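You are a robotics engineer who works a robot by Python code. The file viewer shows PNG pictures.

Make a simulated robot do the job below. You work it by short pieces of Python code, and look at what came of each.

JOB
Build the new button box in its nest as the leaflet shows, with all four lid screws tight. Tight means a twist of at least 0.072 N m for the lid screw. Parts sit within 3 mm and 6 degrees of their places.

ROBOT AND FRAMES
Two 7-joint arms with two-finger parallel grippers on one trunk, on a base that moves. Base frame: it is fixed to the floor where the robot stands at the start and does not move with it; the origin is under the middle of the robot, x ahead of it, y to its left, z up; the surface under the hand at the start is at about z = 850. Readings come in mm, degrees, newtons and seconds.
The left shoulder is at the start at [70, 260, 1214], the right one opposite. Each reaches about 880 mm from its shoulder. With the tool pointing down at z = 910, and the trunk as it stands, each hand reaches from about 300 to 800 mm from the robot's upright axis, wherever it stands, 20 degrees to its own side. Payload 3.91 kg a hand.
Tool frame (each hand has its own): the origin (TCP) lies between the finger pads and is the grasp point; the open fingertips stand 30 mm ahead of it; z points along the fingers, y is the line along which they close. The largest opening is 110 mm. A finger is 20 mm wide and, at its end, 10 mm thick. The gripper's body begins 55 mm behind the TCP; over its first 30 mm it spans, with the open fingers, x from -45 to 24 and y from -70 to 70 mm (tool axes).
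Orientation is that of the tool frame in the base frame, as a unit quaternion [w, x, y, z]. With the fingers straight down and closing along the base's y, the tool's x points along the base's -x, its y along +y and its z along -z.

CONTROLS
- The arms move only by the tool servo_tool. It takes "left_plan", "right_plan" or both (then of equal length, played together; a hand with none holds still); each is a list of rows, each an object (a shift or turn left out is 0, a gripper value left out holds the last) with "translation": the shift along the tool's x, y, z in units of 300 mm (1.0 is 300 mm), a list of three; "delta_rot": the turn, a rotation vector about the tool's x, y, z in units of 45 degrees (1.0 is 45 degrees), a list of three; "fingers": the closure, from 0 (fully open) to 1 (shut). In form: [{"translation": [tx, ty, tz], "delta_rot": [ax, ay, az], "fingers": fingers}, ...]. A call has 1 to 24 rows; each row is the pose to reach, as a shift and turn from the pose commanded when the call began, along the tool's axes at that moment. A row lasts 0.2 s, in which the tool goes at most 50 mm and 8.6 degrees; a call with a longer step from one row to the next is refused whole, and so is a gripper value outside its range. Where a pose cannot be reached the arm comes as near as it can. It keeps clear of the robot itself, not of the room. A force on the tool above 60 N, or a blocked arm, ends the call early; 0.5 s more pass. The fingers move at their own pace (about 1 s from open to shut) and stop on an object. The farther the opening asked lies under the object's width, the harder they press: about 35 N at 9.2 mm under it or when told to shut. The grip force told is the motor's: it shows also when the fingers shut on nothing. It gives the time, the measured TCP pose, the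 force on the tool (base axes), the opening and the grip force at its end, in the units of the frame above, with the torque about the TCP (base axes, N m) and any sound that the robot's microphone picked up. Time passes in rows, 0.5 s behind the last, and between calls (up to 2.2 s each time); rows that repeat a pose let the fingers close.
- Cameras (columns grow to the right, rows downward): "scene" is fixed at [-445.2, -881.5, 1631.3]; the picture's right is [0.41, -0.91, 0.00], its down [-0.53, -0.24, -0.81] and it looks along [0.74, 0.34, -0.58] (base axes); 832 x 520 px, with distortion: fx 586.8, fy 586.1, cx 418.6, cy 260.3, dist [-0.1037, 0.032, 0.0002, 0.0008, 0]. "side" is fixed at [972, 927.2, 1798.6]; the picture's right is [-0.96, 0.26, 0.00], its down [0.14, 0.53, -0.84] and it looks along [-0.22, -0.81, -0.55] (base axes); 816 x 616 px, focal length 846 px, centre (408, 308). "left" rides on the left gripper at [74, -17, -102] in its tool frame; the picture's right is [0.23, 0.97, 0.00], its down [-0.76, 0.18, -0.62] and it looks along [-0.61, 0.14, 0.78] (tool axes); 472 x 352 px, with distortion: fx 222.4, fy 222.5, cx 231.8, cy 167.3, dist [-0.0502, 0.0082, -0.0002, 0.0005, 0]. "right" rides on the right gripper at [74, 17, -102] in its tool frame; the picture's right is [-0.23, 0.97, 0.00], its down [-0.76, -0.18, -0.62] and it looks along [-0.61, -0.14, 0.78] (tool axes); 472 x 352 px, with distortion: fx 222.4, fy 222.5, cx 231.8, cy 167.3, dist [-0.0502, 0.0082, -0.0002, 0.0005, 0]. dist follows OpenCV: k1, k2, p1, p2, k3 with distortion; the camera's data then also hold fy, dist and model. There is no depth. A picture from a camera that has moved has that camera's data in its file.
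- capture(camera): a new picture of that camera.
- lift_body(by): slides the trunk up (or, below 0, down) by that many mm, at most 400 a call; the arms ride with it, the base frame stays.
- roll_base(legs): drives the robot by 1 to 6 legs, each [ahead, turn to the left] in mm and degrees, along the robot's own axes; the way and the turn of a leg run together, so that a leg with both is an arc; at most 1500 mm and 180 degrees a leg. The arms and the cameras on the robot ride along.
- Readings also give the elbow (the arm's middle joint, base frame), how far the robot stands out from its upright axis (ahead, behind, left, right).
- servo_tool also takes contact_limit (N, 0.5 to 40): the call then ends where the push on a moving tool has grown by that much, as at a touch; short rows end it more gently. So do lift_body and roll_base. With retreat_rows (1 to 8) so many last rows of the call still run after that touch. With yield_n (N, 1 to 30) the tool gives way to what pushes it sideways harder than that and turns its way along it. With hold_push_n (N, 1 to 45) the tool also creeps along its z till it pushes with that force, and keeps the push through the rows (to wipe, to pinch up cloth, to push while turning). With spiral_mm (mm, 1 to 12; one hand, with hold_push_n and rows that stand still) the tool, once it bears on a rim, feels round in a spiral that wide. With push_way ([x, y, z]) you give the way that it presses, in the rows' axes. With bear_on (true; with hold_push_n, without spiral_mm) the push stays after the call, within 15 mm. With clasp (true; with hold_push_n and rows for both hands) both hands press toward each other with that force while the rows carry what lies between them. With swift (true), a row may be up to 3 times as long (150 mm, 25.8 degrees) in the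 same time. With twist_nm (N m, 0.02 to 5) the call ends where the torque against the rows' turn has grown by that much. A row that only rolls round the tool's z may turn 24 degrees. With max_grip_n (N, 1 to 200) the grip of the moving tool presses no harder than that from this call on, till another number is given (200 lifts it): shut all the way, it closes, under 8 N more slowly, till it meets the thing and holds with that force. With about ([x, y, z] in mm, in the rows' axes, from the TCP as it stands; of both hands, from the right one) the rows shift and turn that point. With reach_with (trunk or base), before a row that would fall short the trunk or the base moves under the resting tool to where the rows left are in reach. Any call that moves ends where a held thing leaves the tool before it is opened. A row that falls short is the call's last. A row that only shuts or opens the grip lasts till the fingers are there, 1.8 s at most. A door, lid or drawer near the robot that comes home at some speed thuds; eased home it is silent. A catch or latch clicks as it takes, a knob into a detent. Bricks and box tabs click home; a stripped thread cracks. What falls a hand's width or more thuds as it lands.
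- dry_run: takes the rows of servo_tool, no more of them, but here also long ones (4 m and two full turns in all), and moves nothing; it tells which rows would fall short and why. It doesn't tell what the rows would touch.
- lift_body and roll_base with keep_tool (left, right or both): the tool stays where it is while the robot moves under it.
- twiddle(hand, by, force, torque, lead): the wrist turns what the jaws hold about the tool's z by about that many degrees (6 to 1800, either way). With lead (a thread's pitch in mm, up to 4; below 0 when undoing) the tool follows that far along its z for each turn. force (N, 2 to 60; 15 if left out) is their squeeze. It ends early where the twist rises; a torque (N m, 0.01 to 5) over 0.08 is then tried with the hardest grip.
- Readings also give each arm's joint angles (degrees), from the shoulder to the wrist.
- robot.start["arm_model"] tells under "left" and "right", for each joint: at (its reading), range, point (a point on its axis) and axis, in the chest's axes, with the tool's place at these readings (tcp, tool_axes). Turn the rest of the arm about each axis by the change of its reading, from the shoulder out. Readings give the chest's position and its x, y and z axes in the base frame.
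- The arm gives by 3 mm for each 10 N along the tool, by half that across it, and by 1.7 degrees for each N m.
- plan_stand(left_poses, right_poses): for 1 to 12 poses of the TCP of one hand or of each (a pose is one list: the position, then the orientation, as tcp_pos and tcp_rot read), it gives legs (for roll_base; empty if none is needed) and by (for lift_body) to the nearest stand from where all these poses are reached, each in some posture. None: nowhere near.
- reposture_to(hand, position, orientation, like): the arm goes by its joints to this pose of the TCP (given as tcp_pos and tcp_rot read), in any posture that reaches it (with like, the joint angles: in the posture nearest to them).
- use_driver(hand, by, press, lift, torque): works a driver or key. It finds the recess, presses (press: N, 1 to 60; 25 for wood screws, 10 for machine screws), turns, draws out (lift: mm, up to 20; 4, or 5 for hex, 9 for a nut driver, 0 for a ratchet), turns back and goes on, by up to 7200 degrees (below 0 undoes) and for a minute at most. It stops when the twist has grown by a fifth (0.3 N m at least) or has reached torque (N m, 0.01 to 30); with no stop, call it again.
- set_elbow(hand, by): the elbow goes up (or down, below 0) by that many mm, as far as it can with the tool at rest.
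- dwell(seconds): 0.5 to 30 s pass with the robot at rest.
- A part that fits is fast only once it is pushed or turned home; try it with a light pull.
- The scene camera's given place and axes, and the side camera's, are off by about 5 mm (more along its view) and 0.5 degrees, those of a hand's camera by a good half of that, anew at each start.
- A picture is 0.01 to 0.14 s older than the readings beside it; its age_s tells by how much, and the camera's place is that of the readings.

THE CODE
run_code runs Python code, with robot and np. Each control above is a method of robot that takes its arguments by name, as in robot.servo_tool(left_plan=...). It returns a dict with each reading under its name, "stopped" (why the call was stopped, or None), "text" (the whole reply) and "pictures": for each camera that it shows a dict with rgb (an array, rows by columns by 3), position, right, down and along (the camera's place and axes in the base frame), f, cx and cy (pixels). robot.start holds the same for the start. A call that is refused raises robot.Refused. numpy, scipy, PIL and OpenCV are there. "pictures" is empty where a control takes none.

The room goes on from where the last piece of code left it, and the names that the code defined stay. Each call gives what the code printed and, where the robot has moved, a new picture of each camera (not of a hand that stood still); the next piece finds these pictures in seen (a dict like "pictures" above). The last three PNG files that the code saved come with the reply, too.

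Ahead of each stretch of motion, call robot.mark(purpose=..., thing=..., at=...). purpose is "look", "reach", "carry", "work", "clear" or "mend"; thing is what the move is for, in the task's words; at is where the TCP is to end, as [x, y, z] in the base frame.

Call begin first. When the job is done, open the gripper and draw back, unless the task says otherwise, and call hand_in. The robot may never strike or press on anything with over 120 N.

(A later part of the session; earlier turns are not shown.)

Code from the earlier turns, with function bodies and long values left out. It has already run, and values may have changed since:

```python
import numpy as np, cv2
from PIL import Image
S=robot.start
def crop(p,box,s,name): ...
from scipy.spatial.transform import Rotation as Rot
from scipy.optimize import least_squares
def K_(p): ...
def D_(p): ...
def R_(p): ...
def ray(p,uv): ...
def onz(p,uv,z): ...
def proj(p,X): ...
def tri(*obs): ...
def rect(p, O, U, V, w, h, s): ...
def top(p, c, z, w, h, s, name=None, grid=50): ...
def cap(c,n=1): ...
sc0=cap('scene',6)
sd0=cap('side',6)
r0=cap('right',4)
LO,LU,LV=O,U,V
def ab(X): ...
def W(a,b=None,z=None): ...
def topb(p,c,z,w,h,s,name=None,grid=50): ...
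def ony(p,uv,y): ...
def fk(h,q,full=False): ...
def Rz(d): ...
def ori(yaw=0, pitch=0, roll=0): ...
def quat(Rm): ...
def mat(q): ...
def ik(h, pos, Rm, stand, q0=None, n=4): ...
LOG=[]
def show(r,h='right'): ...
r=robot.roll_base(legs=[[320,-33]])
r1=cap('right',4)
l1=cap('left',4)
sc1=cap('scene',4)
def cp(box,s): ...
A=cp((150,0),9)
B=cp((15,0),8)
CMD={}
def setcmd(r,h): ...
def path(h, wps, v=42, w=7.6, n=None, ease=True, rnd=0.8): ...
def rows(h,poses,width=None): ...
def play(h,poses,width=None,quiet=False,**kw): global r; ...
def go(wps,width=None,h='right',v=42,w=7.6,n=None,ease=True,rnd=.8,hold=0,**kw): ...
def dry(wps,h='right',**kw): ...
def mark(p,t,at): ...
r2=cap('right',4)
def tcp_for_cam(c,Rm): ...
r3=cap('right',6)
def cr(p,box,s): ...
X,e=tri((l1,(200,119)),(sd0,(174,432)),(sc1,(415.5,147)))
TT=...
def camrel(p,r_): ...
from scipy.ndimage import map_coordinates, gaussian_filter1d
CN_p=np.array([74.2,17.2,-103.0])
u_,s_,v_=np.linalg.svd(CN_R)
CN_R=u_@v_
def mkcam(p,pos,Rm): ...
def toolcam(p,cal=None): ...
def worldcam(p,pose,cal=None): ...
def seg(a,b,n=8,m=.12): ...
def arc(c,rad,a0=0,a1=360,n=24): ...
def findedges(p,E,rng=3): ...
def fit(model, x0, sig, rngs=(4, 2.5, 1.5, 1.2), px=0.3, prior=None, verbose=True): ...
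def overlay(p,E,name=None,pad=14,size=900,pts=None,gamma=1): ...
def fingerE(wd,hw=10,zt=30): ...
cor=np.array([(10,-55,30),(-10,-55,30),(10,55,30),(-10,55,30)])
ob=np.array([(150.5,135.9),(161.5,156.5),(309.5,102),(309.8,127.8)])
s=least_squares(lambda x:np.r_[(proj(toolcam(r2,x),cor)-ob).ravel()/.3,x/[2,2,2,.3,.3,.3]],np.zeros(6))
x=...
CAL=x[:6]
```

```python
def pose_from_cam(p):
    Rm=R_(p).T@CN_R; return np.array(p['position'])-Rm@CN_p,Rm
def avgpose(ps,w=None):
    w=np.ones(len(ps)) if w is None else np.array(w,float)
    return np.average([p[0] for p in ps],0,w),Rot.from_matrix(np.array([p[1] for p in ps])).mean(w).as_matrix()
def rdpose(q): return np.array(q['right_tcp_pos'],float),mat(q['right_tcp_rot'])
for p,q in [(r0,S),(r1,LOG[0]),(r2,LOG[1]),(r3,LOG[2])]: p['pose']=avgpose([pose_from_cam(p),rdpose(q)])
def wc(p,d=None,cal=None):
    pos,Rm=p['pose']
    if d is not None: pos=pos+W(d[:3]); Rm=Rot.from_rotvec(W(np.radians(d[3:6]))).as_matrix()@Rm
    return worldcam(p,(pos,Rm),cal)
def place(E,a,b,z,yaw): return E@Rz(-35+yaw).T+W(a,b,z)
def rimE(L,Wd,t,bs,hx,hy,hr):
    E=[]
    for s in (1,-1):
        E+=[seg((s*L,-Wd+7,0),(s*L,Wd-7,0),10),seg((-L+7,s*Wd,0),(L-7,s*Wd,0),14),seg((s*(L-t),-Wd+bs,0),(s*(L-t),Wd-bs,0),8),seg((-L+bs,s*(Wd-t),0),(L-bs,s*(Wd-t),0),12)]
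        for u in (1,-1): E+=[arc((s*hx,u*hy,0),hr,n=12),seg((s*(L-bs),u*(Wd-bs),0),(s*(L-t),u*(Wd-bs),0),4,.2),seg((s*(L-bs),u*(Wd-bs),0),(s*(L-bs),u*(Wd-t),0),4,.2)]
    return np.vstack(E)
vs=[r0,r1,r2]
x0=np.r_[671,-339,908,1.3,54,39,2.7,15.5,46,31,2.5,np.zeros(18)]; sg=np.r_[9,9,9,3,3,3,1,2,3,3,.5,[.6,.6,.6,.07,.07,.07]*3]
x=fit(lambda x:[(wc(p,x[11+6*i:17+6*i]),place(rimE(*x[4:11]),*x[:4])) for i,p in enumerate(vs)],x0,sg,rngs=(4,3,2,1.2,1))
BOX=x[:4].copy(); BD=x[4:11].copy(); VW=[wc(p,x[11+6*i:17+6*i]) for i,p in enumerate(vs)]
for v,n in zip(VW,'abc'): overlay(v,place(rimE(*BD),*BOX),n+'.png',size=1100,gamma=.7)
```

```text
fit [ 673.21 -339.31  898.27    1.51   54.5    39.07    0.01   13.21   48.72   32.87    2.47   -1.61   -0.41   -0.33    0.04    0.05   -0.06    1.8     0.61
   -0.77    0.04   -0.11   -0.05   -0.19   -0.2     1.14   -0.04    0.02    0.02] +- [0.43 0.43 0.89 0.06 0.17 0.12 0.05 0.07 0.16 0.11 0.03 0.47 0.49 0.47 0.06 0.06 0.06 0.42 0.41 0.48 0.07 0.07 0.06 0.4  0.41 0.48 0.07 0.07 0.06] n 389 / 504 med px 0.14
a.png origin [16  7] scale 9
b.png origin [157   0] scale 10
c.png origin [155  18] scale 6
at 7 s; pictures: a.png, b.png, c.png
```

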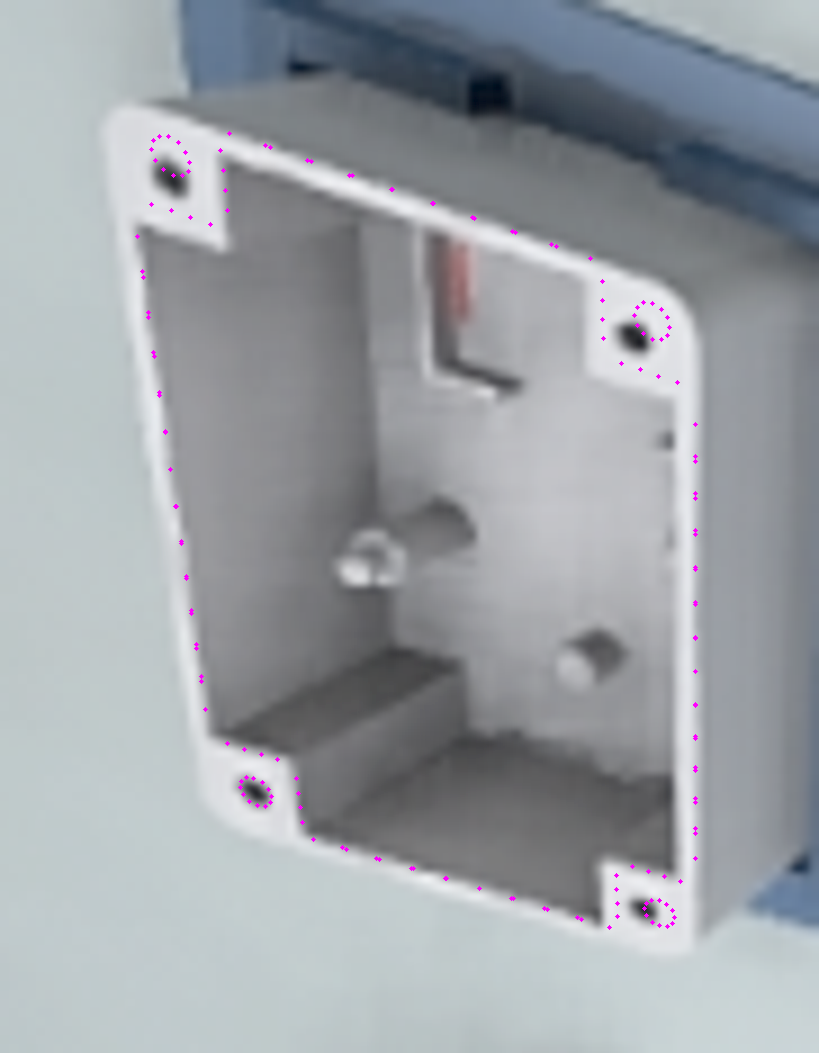

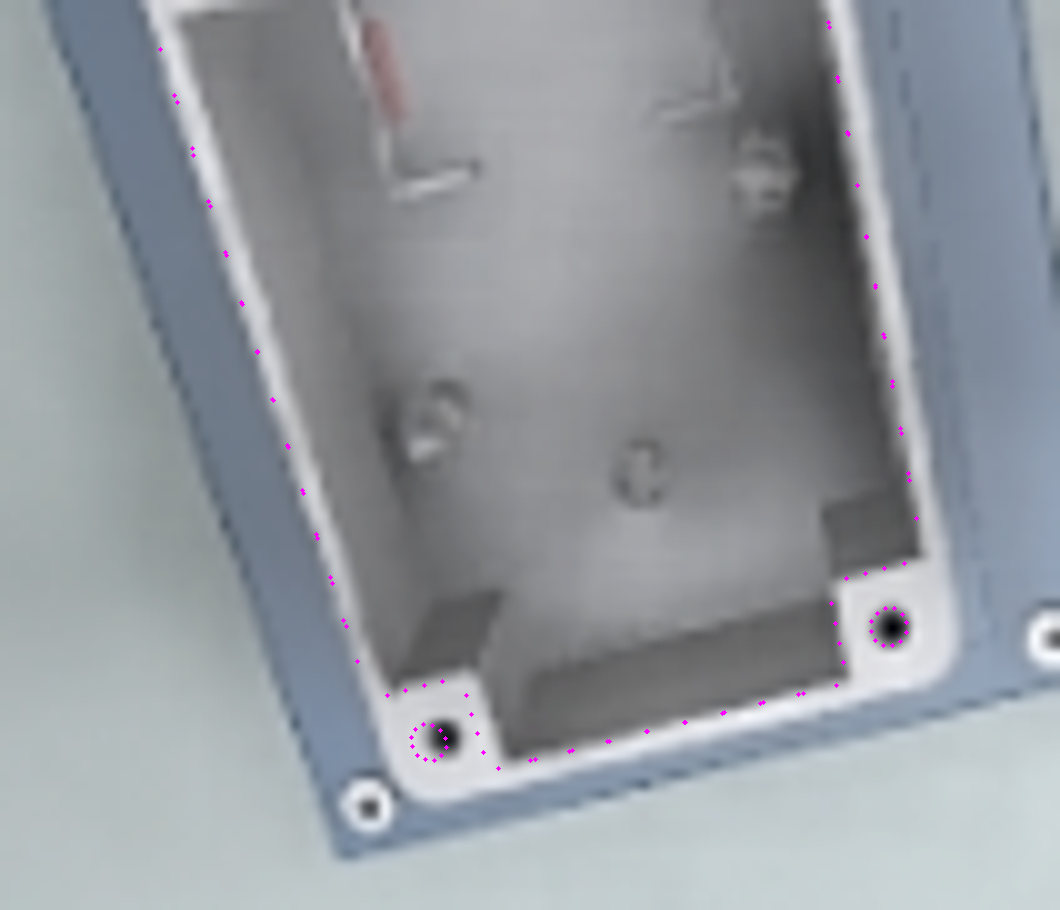

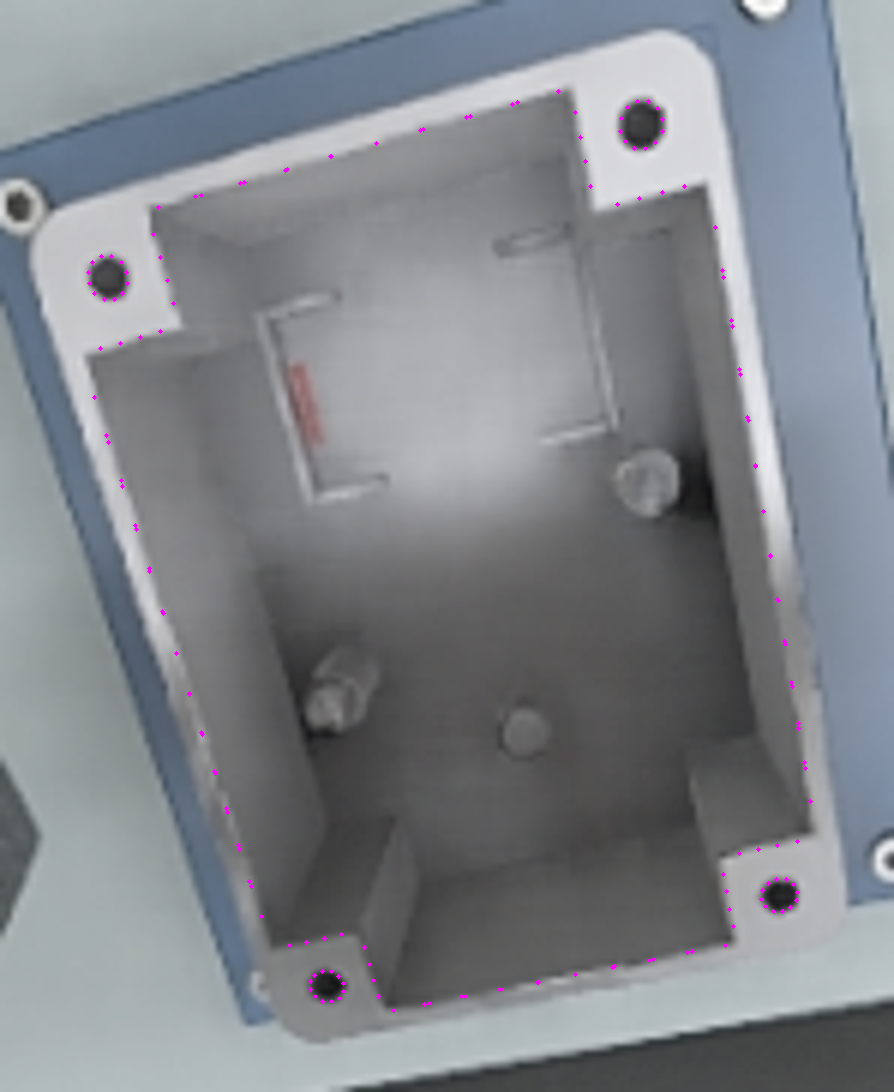

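```python
def blob(p,uv,rad=4,dark=True,f=None):
    g=p['rgb'].astype(float); g=g.mean(2) if f is None else f(g)
    if dark: g=-g
    uv=np.array(uv,float); s=np.arange(-rad,rad+.01,.2); U,V=np.meshgrid(s,s); m=U*U+V*V<=rad*rad
    from scipy.ndimage import label
    for it in range(4):
        z=map_coordinates(g,[uv[1]+V,uv[0]+U],order=3,mode='nearest'); zi=np.where(U*U+V*V<=(.7*rad)**2,z,-1e9); k=np.unravel_index(zi.argmax(),z.shape)
        thr=(z[k]+np.percentile(z[m],20))/2; lb,_=label((z>thr)&m); w=lb==lb[k]
        uv=uv+[U[w].mean(),V[w].mean()]
    return uv
A2=cp((110,0),5.5)
HO=[{(1,-1):B(234,759),(1,1):B(580,863),(-1,-1):B(159,213),(-1,1):B(571,355)},{(1,-1):A(462,663),(1,1):A(866,565)},{(1,-1):A2(547,1002),(1,1):A2(962,918),(-1,-1):A2(347,354),(-1,1):A2(836,212)}]
NO=[{(1,1):B(814,880),(-1,1):B(858,240)},{(1,1):A(1011,574),(1,-1):A(395,726)},{(1,1):A2(1069,886),(-1,1):A2(950,84),(-1,-1):A2(264,287)}]
for p,H,N,rd in zip(vs,HO,NO,(3.5,4,6)):
    for k in H: H[k]=blob(p,H[k],rd)
    for k in N: N[k]=blob(p,N[k],rd*.6)
def f(x):
    o=[]
    for i,p in enumerate(vs):
        c=wc(p,x[9+6*i:15+6*i])
        for k,uv in HO[i].items(): o+=list((proj(c,place(np.array([k[0]*x[4],k[1]*x[5],0]),*x[:4]))-uv)/.15)
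        for k,uv in NO[i].items(): o+=list((proj(c,place(np.array([k[0]*x[6],k[1]*x[7],x[8]]),*x[:4]))-uv)/.4)
    return np.r_[o,x[9:]/([.6,.6,.6,.07,.07,.07]*3)]
s=least_squares(f,np.r_[671,-339,908,1.3,46,31,66,52,-50,np.zeros(18)]); print(s.x,s.fun)
y=s.x
x0=np.r_[y[:4],y[4]+8,y[5]+8,2.6,15,y[4],y[5],2.3,y[9:]]
x=fit(lambda x:[(wc(p,x[11+6*i:17+6*i]),place(rimE(*x[4:11]),*x[:4])) for i,p in enumerate(vs)],x0,sg,rngs=(1,.8),prior=np.r_[x0[:11],np.zeros(18)])
BOX=x[:4].copy(); BD=x[4:11].copy(); VW=[wc(p,x[11+6*i:17+6*i]) for i,p in enumerate(vs)]
for v,n in zip(VW,'abc'): overlay(v,place(rimE(*BD),*BOX),n+'.png',size=1300,gamma=.7)
```

```text
[ 672.42 -337.72  905.55    1.5    46.29   31.19   65.92   55.9   -50.53   -0.8    -0.78    0.12   -0.05    0.03   -0.08    0.5     0.31    0.03    0.01
   -0.02    0.01    0.3     0.47   -0.15   -0.02    0.      0.01] [-0.89 -0.62  0.21 -0.24 -0.09  0.42  0.37 -0.31  0.18  0.69  0.04  0.08  0.41  0.61 -0.07 -0.27 -0.2  -0.06 -0.08 -0.32  0.61  0.72 -0.24 -0.53 -0.1  -0.48
  0.06  0.4  -0.14 -0.12 -0.07  0.26 -0.22 -0.31 -1.34 -1.31  0.2  -0.75  0.37 -1.13  0.84  0.52  0.05  0.17 -0.31  0.18  0.5   0.78 -0.25 -0.24  0.01  0.08]
fit [ 672.37 -337.7   905.85    1.48   54.66   39.79    2.82   15.5    46.23   31.16    2.3    -0.79   -0.8     0.31   -0.07    0.03   -0.06    0.54    0.32
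   -0.14    0.01   -0.02    0.01    0.25    0.48   -0.17   -0.01   -0.01   -0.01] +- [0.42 0.43 0.86 0.05 0.17 0.12 0.04 0.07 0.15 0.1  0.03 0.47 0.49 0.47 0.06 0.06 0.05 0.42 0.41 0.47 0.07 0.07 0.06 0.4  0.41 0.48 0.07 0.07 0.05] n 434 / 504 med px 0.11
a.png origin [14  6] scale 10
b.png origin [158   0] scale 12
c.png origin [151  12] scale 6
at 7 s; pictures: a.png, b.png, c.png
```

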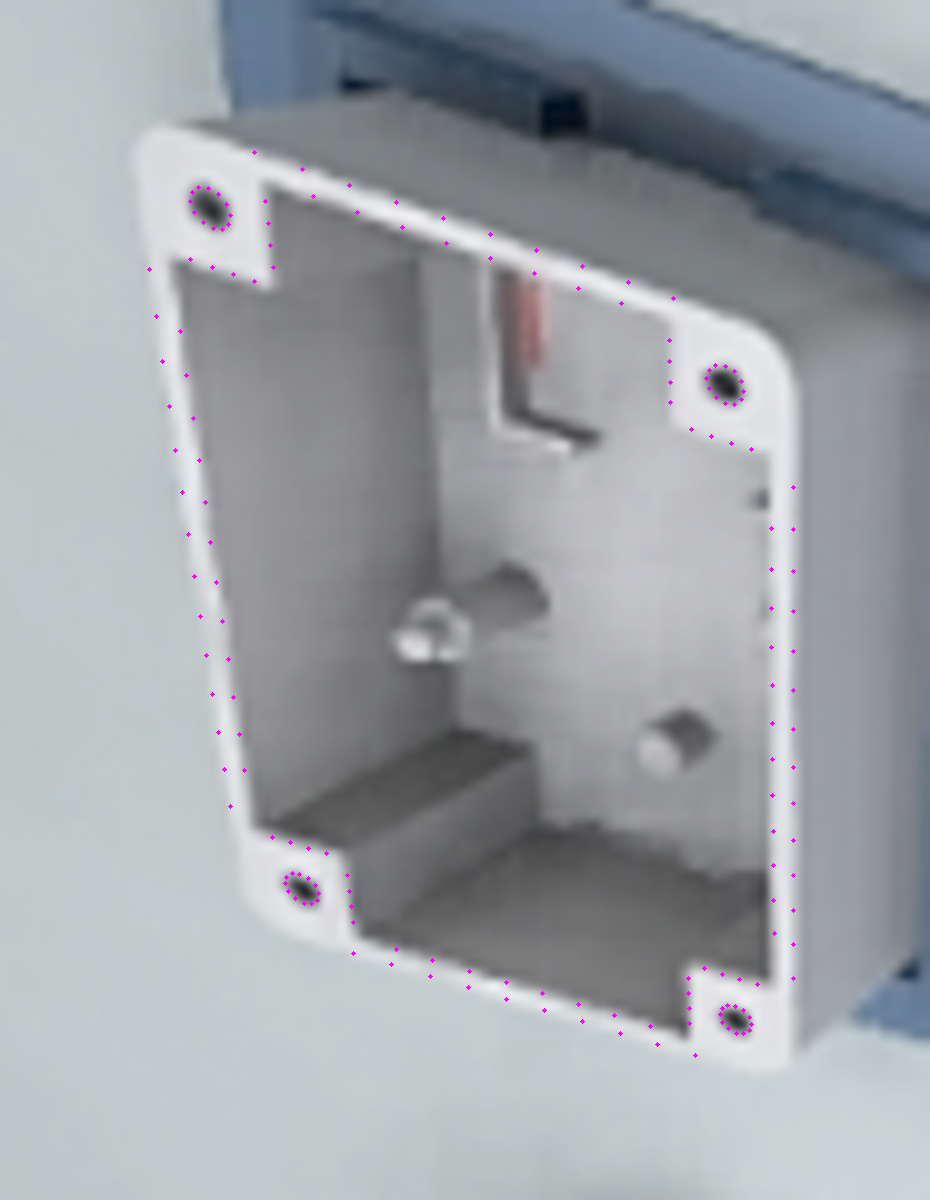

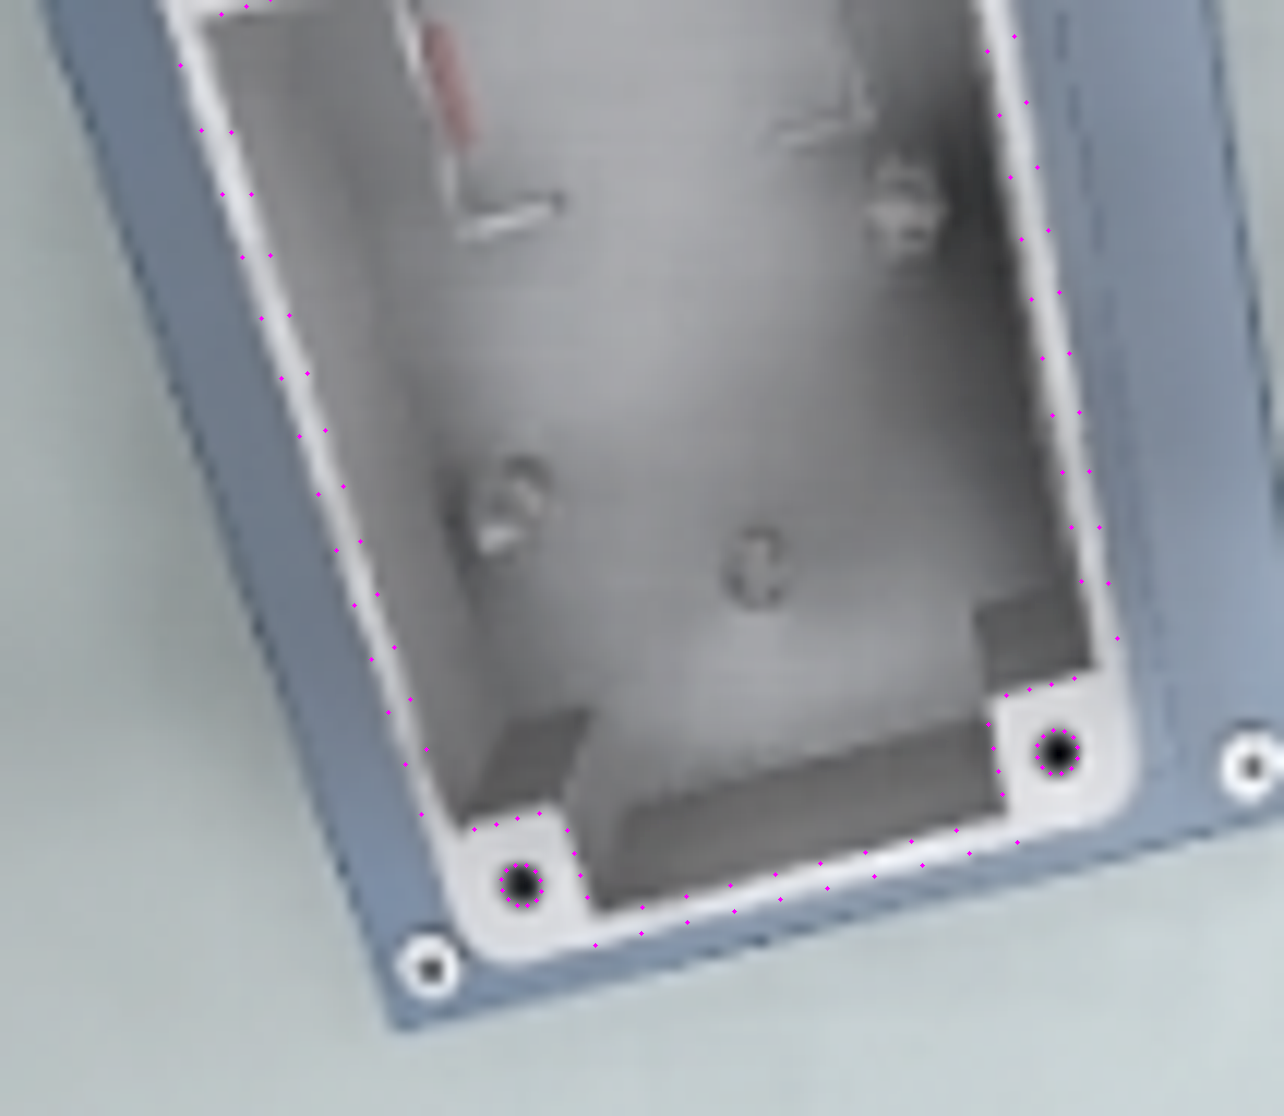

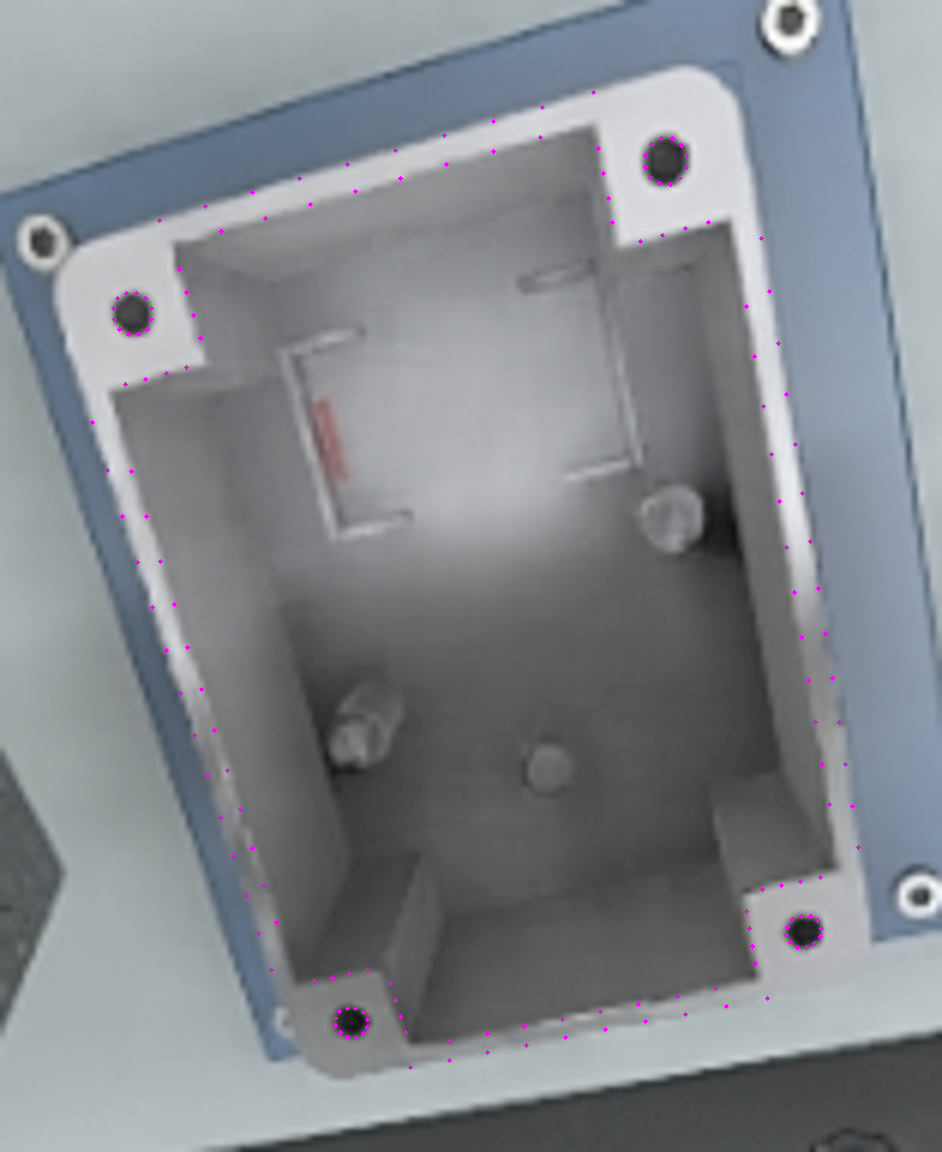

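```python
def tobox(X,B_=None):
    B_=BOX if B_ is None else B_
    return Rz(-35+B_[3]).T@(X-W(*B_[:3]))
a_=cp((14,6),10);b_=cp((158,0),12);c_=cp((151,12),6)
for n,u in dict(peg=[(658,755),(757,572),(548,769)],pegbase=[(690,735),None,None],pinR=[(412,643),(490,538),(345,749)],shoulderR=[(436,631),(503,518),(361,735)],baseR=[(513,597),(520,497),(373,712)],
   cradFR=[(497,428),(462,233),(339,533)],cradFRend=[(567,447),(557,208),(406,519)],bossFloor=[(535,750),(595,708),(420,853)],wallFloor=[(458,730),(510,728),(348,862)],red=[(533,370),(466,150),(341,480)],postL=[None,(903,210),(672,519)]).items():
    obs=[(v,f_(*k)) for v,f_,k in zip(VW,(a_,b_,c_),u) if k]
    if len(obs)>1: X,e=tri(*obs); print(n,tobox(X),e)
def topbox(p,z,w=90,h=120,s=9,B_=None,gamma=.7,c=(0,0)):
    B_=BOX if B_ is None else B_; Rb=Rz(-35+B_[3])
    im=rect(p,W(*B_[:3])+Rb@[c[0],c[1],z],-Rb[:,1],-Rb[:,0],w,h,s); im=(255*(im/255.)**gamma).astype(np.uint8); ov=im.copy()
    for y in range(-100,101,10):
        u=int(round((w/2-y+c[1])*s-.5)); v=int(round((h/2-y+c[0])*s-.5))
        cv2.line(ov,(u,0),(u,9999),(255,0,0),1);cv2.line(ov,(0,v),(9999,v),(255,0,0),1)
        for I in (im,ov): cv2.putText(I,str(y),(u+2,12),0,.4,(255,0,0),1);cv2.putText(I,str(y),(2,v-2),0,.4,(255,0,0),1)
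    return cv2.addWeighted(im,.75,ov,.25,0)
Image.fromarray(topbox(VW[2],-43)).save('a.png')
```

```text
peg [ 27.31   0.36 -39.03] [0.29, 0.15, 0.14]
pinR [ 14.21 -27.   -24.26] [0.4, 0.39, 0.42]
shoulderR [ 13.07 -25.25 -27.65] [0.09, 0.59, 0.61]
baseR [ 14.02 -26.34 -49.2 ] [0.05, 0.14, 0.11]
cradFR [-14.5  -22.98 -42.19] [0.26, 0.63, 0.6]
cradFRend [-14.53 -12.38 -42.04] [0.6, 0.33, 0.38]
bossFloor [ 39.35 -24.94 -50.02] [0.19, 0.28, 0.19]
wallFloor [ 38.49 -36.26 -48.14] [0.51, 0.73, 1.21]
red [-21.86 -21.44 -49.49] [0.13, 0.2, 0.21]
postL [ -5.88  25.89 -31.44] [0.22, 0.22]
at 7 s; pictures: a.png
```

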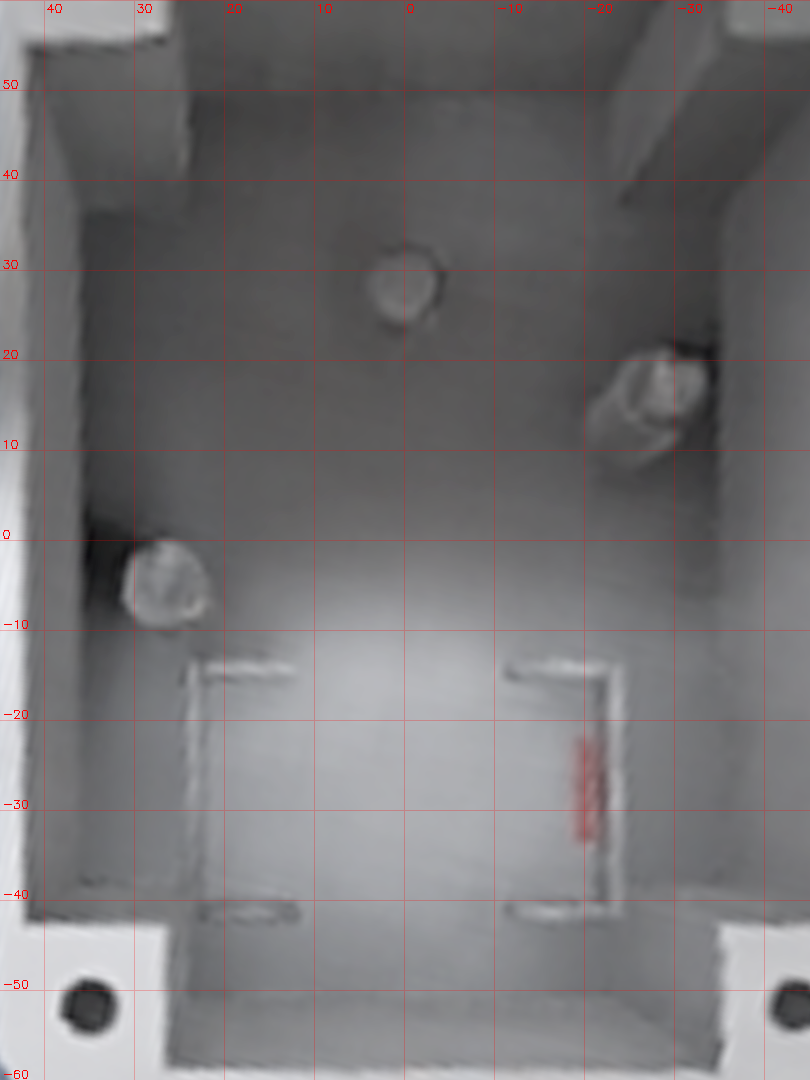

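```python
tc=toolcam(r2)
def sideview(p,xp,y0,w=50,h=100,s=10,z0=-12):
    im=rect(p,[xp,y0,z0],[0,1,0],[0,0,1],w,h,s); im=(255*(im/255.)**.6).astype(np.uint8); ov=im.copy()
    for y in range(-100,101,5):
        u=int(round((w/2+y-y0)*s-.5)); v=int(round((h/2+y-z0)*s-.5))
        cv2.line(ov,(u,0),(u,9999),(255,0,0),1);cv2.line(ov,(0,v),(9999,v),(255,0,0),1)
        for I in (im,ov): cv2.putText(I,str(y),(u+2,12),0,.4,(255,0,0),1);cv2.putText(I,str(y),(2,v-2),0,.4,(255,0,0),1)
    return cv2.addWeighted(im,.8,ov,.2,0)
Image.fromarray(np.hstack([sideview(toolcam(r3),10,-65),sideview(toolcam(r0),10,65)])).save('a.png')
crop(sd0,(600,400,730,570),6,'b.png'); crop(sc1,(475,150,565,255),9,'c.png')
```

```text
at 7 s; pictures: a.png, b.png, c.png
```

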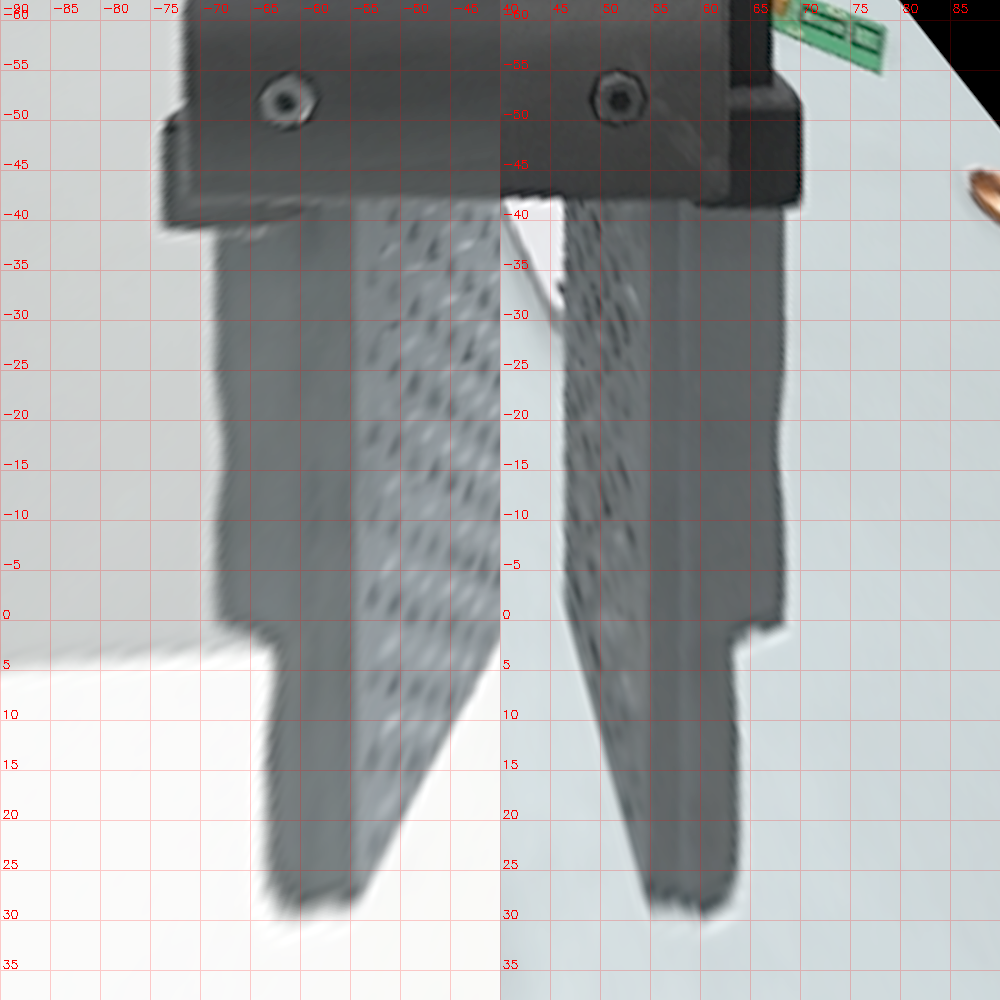

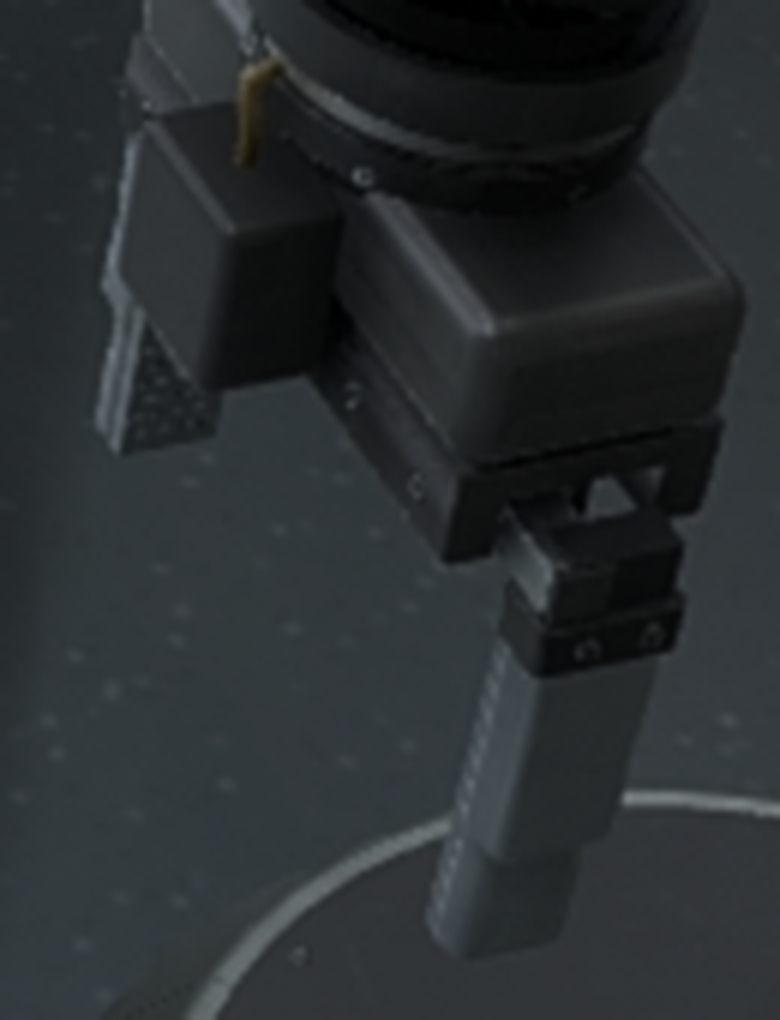

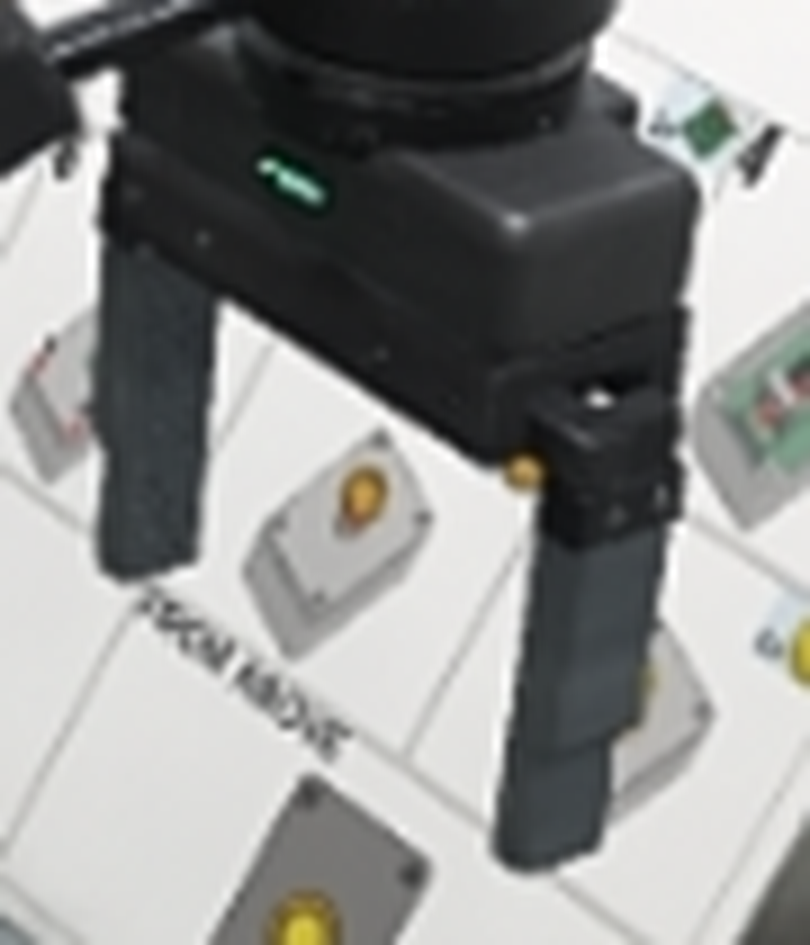

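```python
X,e=tri((sd0,(301,345)),(sc1,(393,142))); print('post top',ab(X),e)
qA=[-45,140,15,110,-40,20,60]
for st in [(302,99,57,1213),(302,99,65,1113),(365,132,57,1213),(365,132,65,1213),(365,132,60,1163)]:
    print(st)
    for n in ('batt','coil','pcb','sw'): t=TT[n]; print('  ',n,*ik('right',W(*t[:3]),ori(t[3]),st,qA,1))
for st in [(365,132,0,1213),(365,132,-15,1213),(365,132,0,1163),(365,132,10,1163)]:
    print(st)
    for t in [(645,-339,890,271),(690,-339,1000,0)]: print('  box',*ik('right',W(*t[:3]),ori(t[3]),st,qA,1))
```

```text
post top [818.56 304.19 981.43] [2.28, 2.28]
(302, 99, 57, 1213)
   batt 107.0 [-63. 144.  27.  86. -35.  20.  86.]
   coil 173.2 [-63. 144.  50. 135. -42.  -2. 148.]
   pcb 157.9 [-63. 144.  46. 117. -41.   5. 134.]
   sw 135.8 [-63. 144.  42. 108. -41.   8. 126.]
(302, 99, 65, 1113)
   batt 13.3 [-63. 144.  31.  71. -54.  33.  77.]
   coil 94.0 [-63. 144.  67. 137. -59.   8. 165.]
   pcb 63.7 [-63. 144.  58. 114. -60.  12. 141.]
   sw 37.3 [-63. 144.  52. 101. -61.  16. 128.]
(365, 132, 57, 1213)
   batt 76.8 [-63. 144.  30.  95. -38.  16.  90.]
   coil 198.5 [-63. 144.  52. 141. -41.  -2. 153.]
   pcb 164.0 [-63. 144.  48. 126. -42.   2. 140.]
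   sw 131.0 [-63. 144.  44. 117. -42.   5. 132.]
(365, 132, 65, 1213)
   batt 23.5 [-63. 144.  19.  92. -33.  19.  95.]
   coil 164.6 [-63. 144.  49. 141. -42.  -3. 160.]
   pcb 115.1 [-63. 144.  44. 125. -43.   1. 147.]
   sw 77.7 [-63. 144.  39. 116. -43.   4. 138.]
(365, 132, 60, 1163)
   batt 31.3 [-63. 144.  34.  90. -47.  21.  89.]
   coil 165.5 [-63. 144.  60. 141. -48.   3. 161.]
   pcb 124.0 [-63. 144.  55. 125. -50.   5. 146.]
   sw 88.2 [-63. 144.  50. 115. -51.   8. 136.]
(365, 132, 0, 1213)
  box 145.4 [-45.  61.  43. 117. -81. -13. 169.]
  box 0.0 [-17. 122.  -1. 134. -54.   9. 142.]
(365, 132, -15, 1213)
  box 181.0 [-63.  92.  38. 118. -50.  -4. 169.]
  box 0.0 [-46. 135.  33. 123. -56.  13. 142.]
(365, 132, 0, 1163)
  box 163.1 [-62.  68.  61. 117. -81.   1. 169.]
  box 0.0 [ -9. 125.  -1. 134. -57.  17. 142.]
(365, 132, 10, 1163)
  box 1.8 [ -25.  137.  -53.  141.   -2.   -9. -144.]
  box 0.0 [ 17. 128. -31. 139. -56.  16. 138.]
at 7 s; pictures: none, as the robot has not moved
```

```python
def drive(legs,**kw):
    global r
    r=robot.roll_base(legs=legs,**kw); LOG.append(r)
    for h in ('left','right'): setcmd(r,h)
    show(r); print('   chest',ab(r['chest position']),'heading',round(35+np.degrees(np.arctan2(r['chest axes'][0][1],r['chest axes'][0][0])),2),'left',ab(r['left_tcp_pos']))
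mark('reach','battery',(988,465,890))
go([((760,-110,1180),ori(45,0))])
drive([[0,56]])
q0=np.array(r['right_joint angles']); st=(302,99,57,1213)
for tgt in [(740,380,1170),(800,400,1170)]:
    e,q1=ik('right',W(tgt),ori(113),st,[130,30,-130,90,-70,20,100],1); print(e,q0,q1)
    for t in np.linspace(0,1,7):
        a_,b_=fk('right',q0+(q1-q0)*t); print('  ',ab(Rz(22)@a_+W(302,99,1213)),ab(Rz(22)@b_[:,2]))
```

```text
t 9.4 stop None | ab [ 768.46 -112.96 1177.8 ] ypr [43.27  3.18 -0.46] F [0.43 0.43 0.4 ] T [-0.02 -0.    0.  ] w 110.0 g 0.1
   read-cmd [ 8.46 -2.96 -2.2 ] q [-49.5, 146.6, 77.5, 114.0, -83.5, 32.5, 127.7]
    right hand out of reach, approached as far as the arm can : row 9 (row 9: joint 2, 5 at its end (1 is at the shoulder); short by 9.0 mm and 4.0 degrees)
    right joints allow a turn about the tool's z of : [40.0, -300.0]
t 12.7 stop None | ab [ 741.1   361.81 1176.3 ] ypr [98.26  3.26 -0.39] F [-0.43  0.79 -0.5 ] T [ 0.01 -0.02 -0.04] w 110.0 g 0.1
   chest [ 300.58   99.87 1213.4 ] heading 56.51 left [ 288.73  783.14 1155.9 ]
0.0 [-49.4 146.7  77.4 114.  -83.5  32.5 127.7] [ 140.   26. -123.  111.  -67.   38.  114.]
   [ 740.1   364.76 1176.5 ] [ 0.    0.06 -1.  ]
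   [ 890.1   233.55 1228.13] [ 0.07  0.21 -0.98]
   [ 932.25  149.89 1173.01] [-0.11  0.44 -0.89]
   [ 891.42  209.62 1100.39] [-0.42  0.57 -0.71]
   [ 793.88  322.1  1095.44] [-0.64  0.4  -0.65]
   [ 713.49  379.26 1118.52] [-0.52  0.13 -0.85]
   [ 741.95  378.22 1167.72] [ 0.01  0.   -1.  ]
0.0 [-49.4 146.7  77.4 114.  -83.5  32.5 127.7] [ 138.   25. -129.   99.  -69.   40.  100.]
   [ 740.1   364.76 1176.5 ] [ 0.    0.06 -1.  ]
   [ 898.61  232.06 1226.74] [ 0.06  0.21 -0.98]
   [ 947.65  143.04 1164.9 ] [-0.13  0.44 -0.89]
   [ 912.18  203.32 1079.71] [-0.44  0.56 -0.7 ]
   [ 821.92  325.06 1065.39] [-0.66  0.39 -0.64]
   [ 754.28  394.38 1092.21] [-0.53  0.12 -0.84]
   [ 796.91  399.59 1167.57] [-0.   -0.01 -1.  ]
at 13 s; pictures: scene, right, left, side
```

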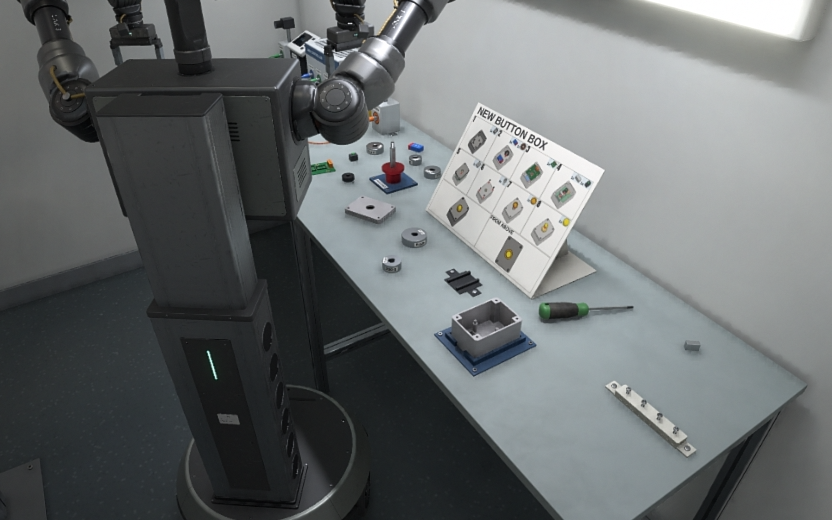

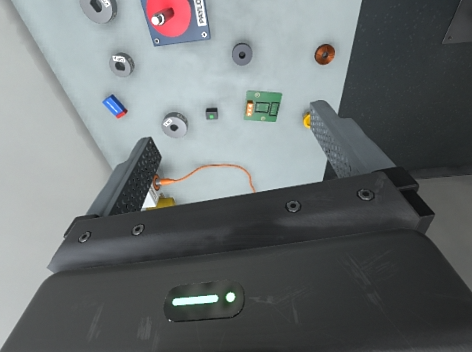

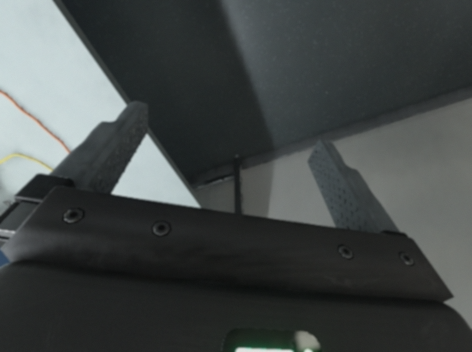

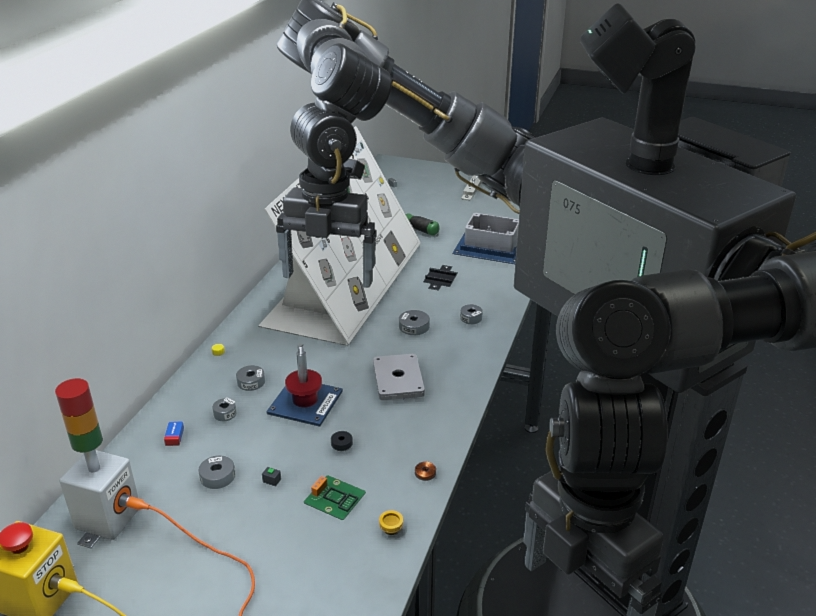

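```python
def snap(n=4,usecmd=False):
    p=cap('right',n); ps=[pose_from_cam(p),rdpose(r)]
    p['pose']=avgpose(ps); p['cmd']=CMD['right']; p['w']=r['right_gripper_width']; return p
r4=snap()
c=wc(r4)
for n,uv,z in [('batt',(114.5,105.5),864),('coil',(325,54),860),('sw',(212,114),868),('term',(249,109),864),('collar',(308,121),872)]: print(n,ab(onz(c,uv,z)))
tgt=(765,430,1185)
e,q1=ik('right',W(tgt),ori(113),(301,99,56.5,1213),[130,30,-130,90,-70,20,100],1); print(e,q1)
try:
    r=robot.reposture_to(hand='right',position=[float(v) for v in W(tgt)],orientation=quat(ori(113)),like=[float(v) for v in q1]); LOG.append(r); setcmd(r,'right'); show(r); print(r['right_joint angles'])
except robot.Refused as ex: print('refused',ex)
topb(c,(990,465),864,120,120,7,'a.png',10)
```

```text
batt [982.41 460.95 864.  ]
coil [574.38 400.14 860.  ]
sw [788.1  496.43 868.  ]
term [712.16 493.9  864.  ]
collar [590.3  527.16 872.  ]
0.0 [ 138.   18. -128.   94.  -67.   44.  103.]
refused it found no way there; nothing moved
at 13 s; pictures: scene, side, a.png
```

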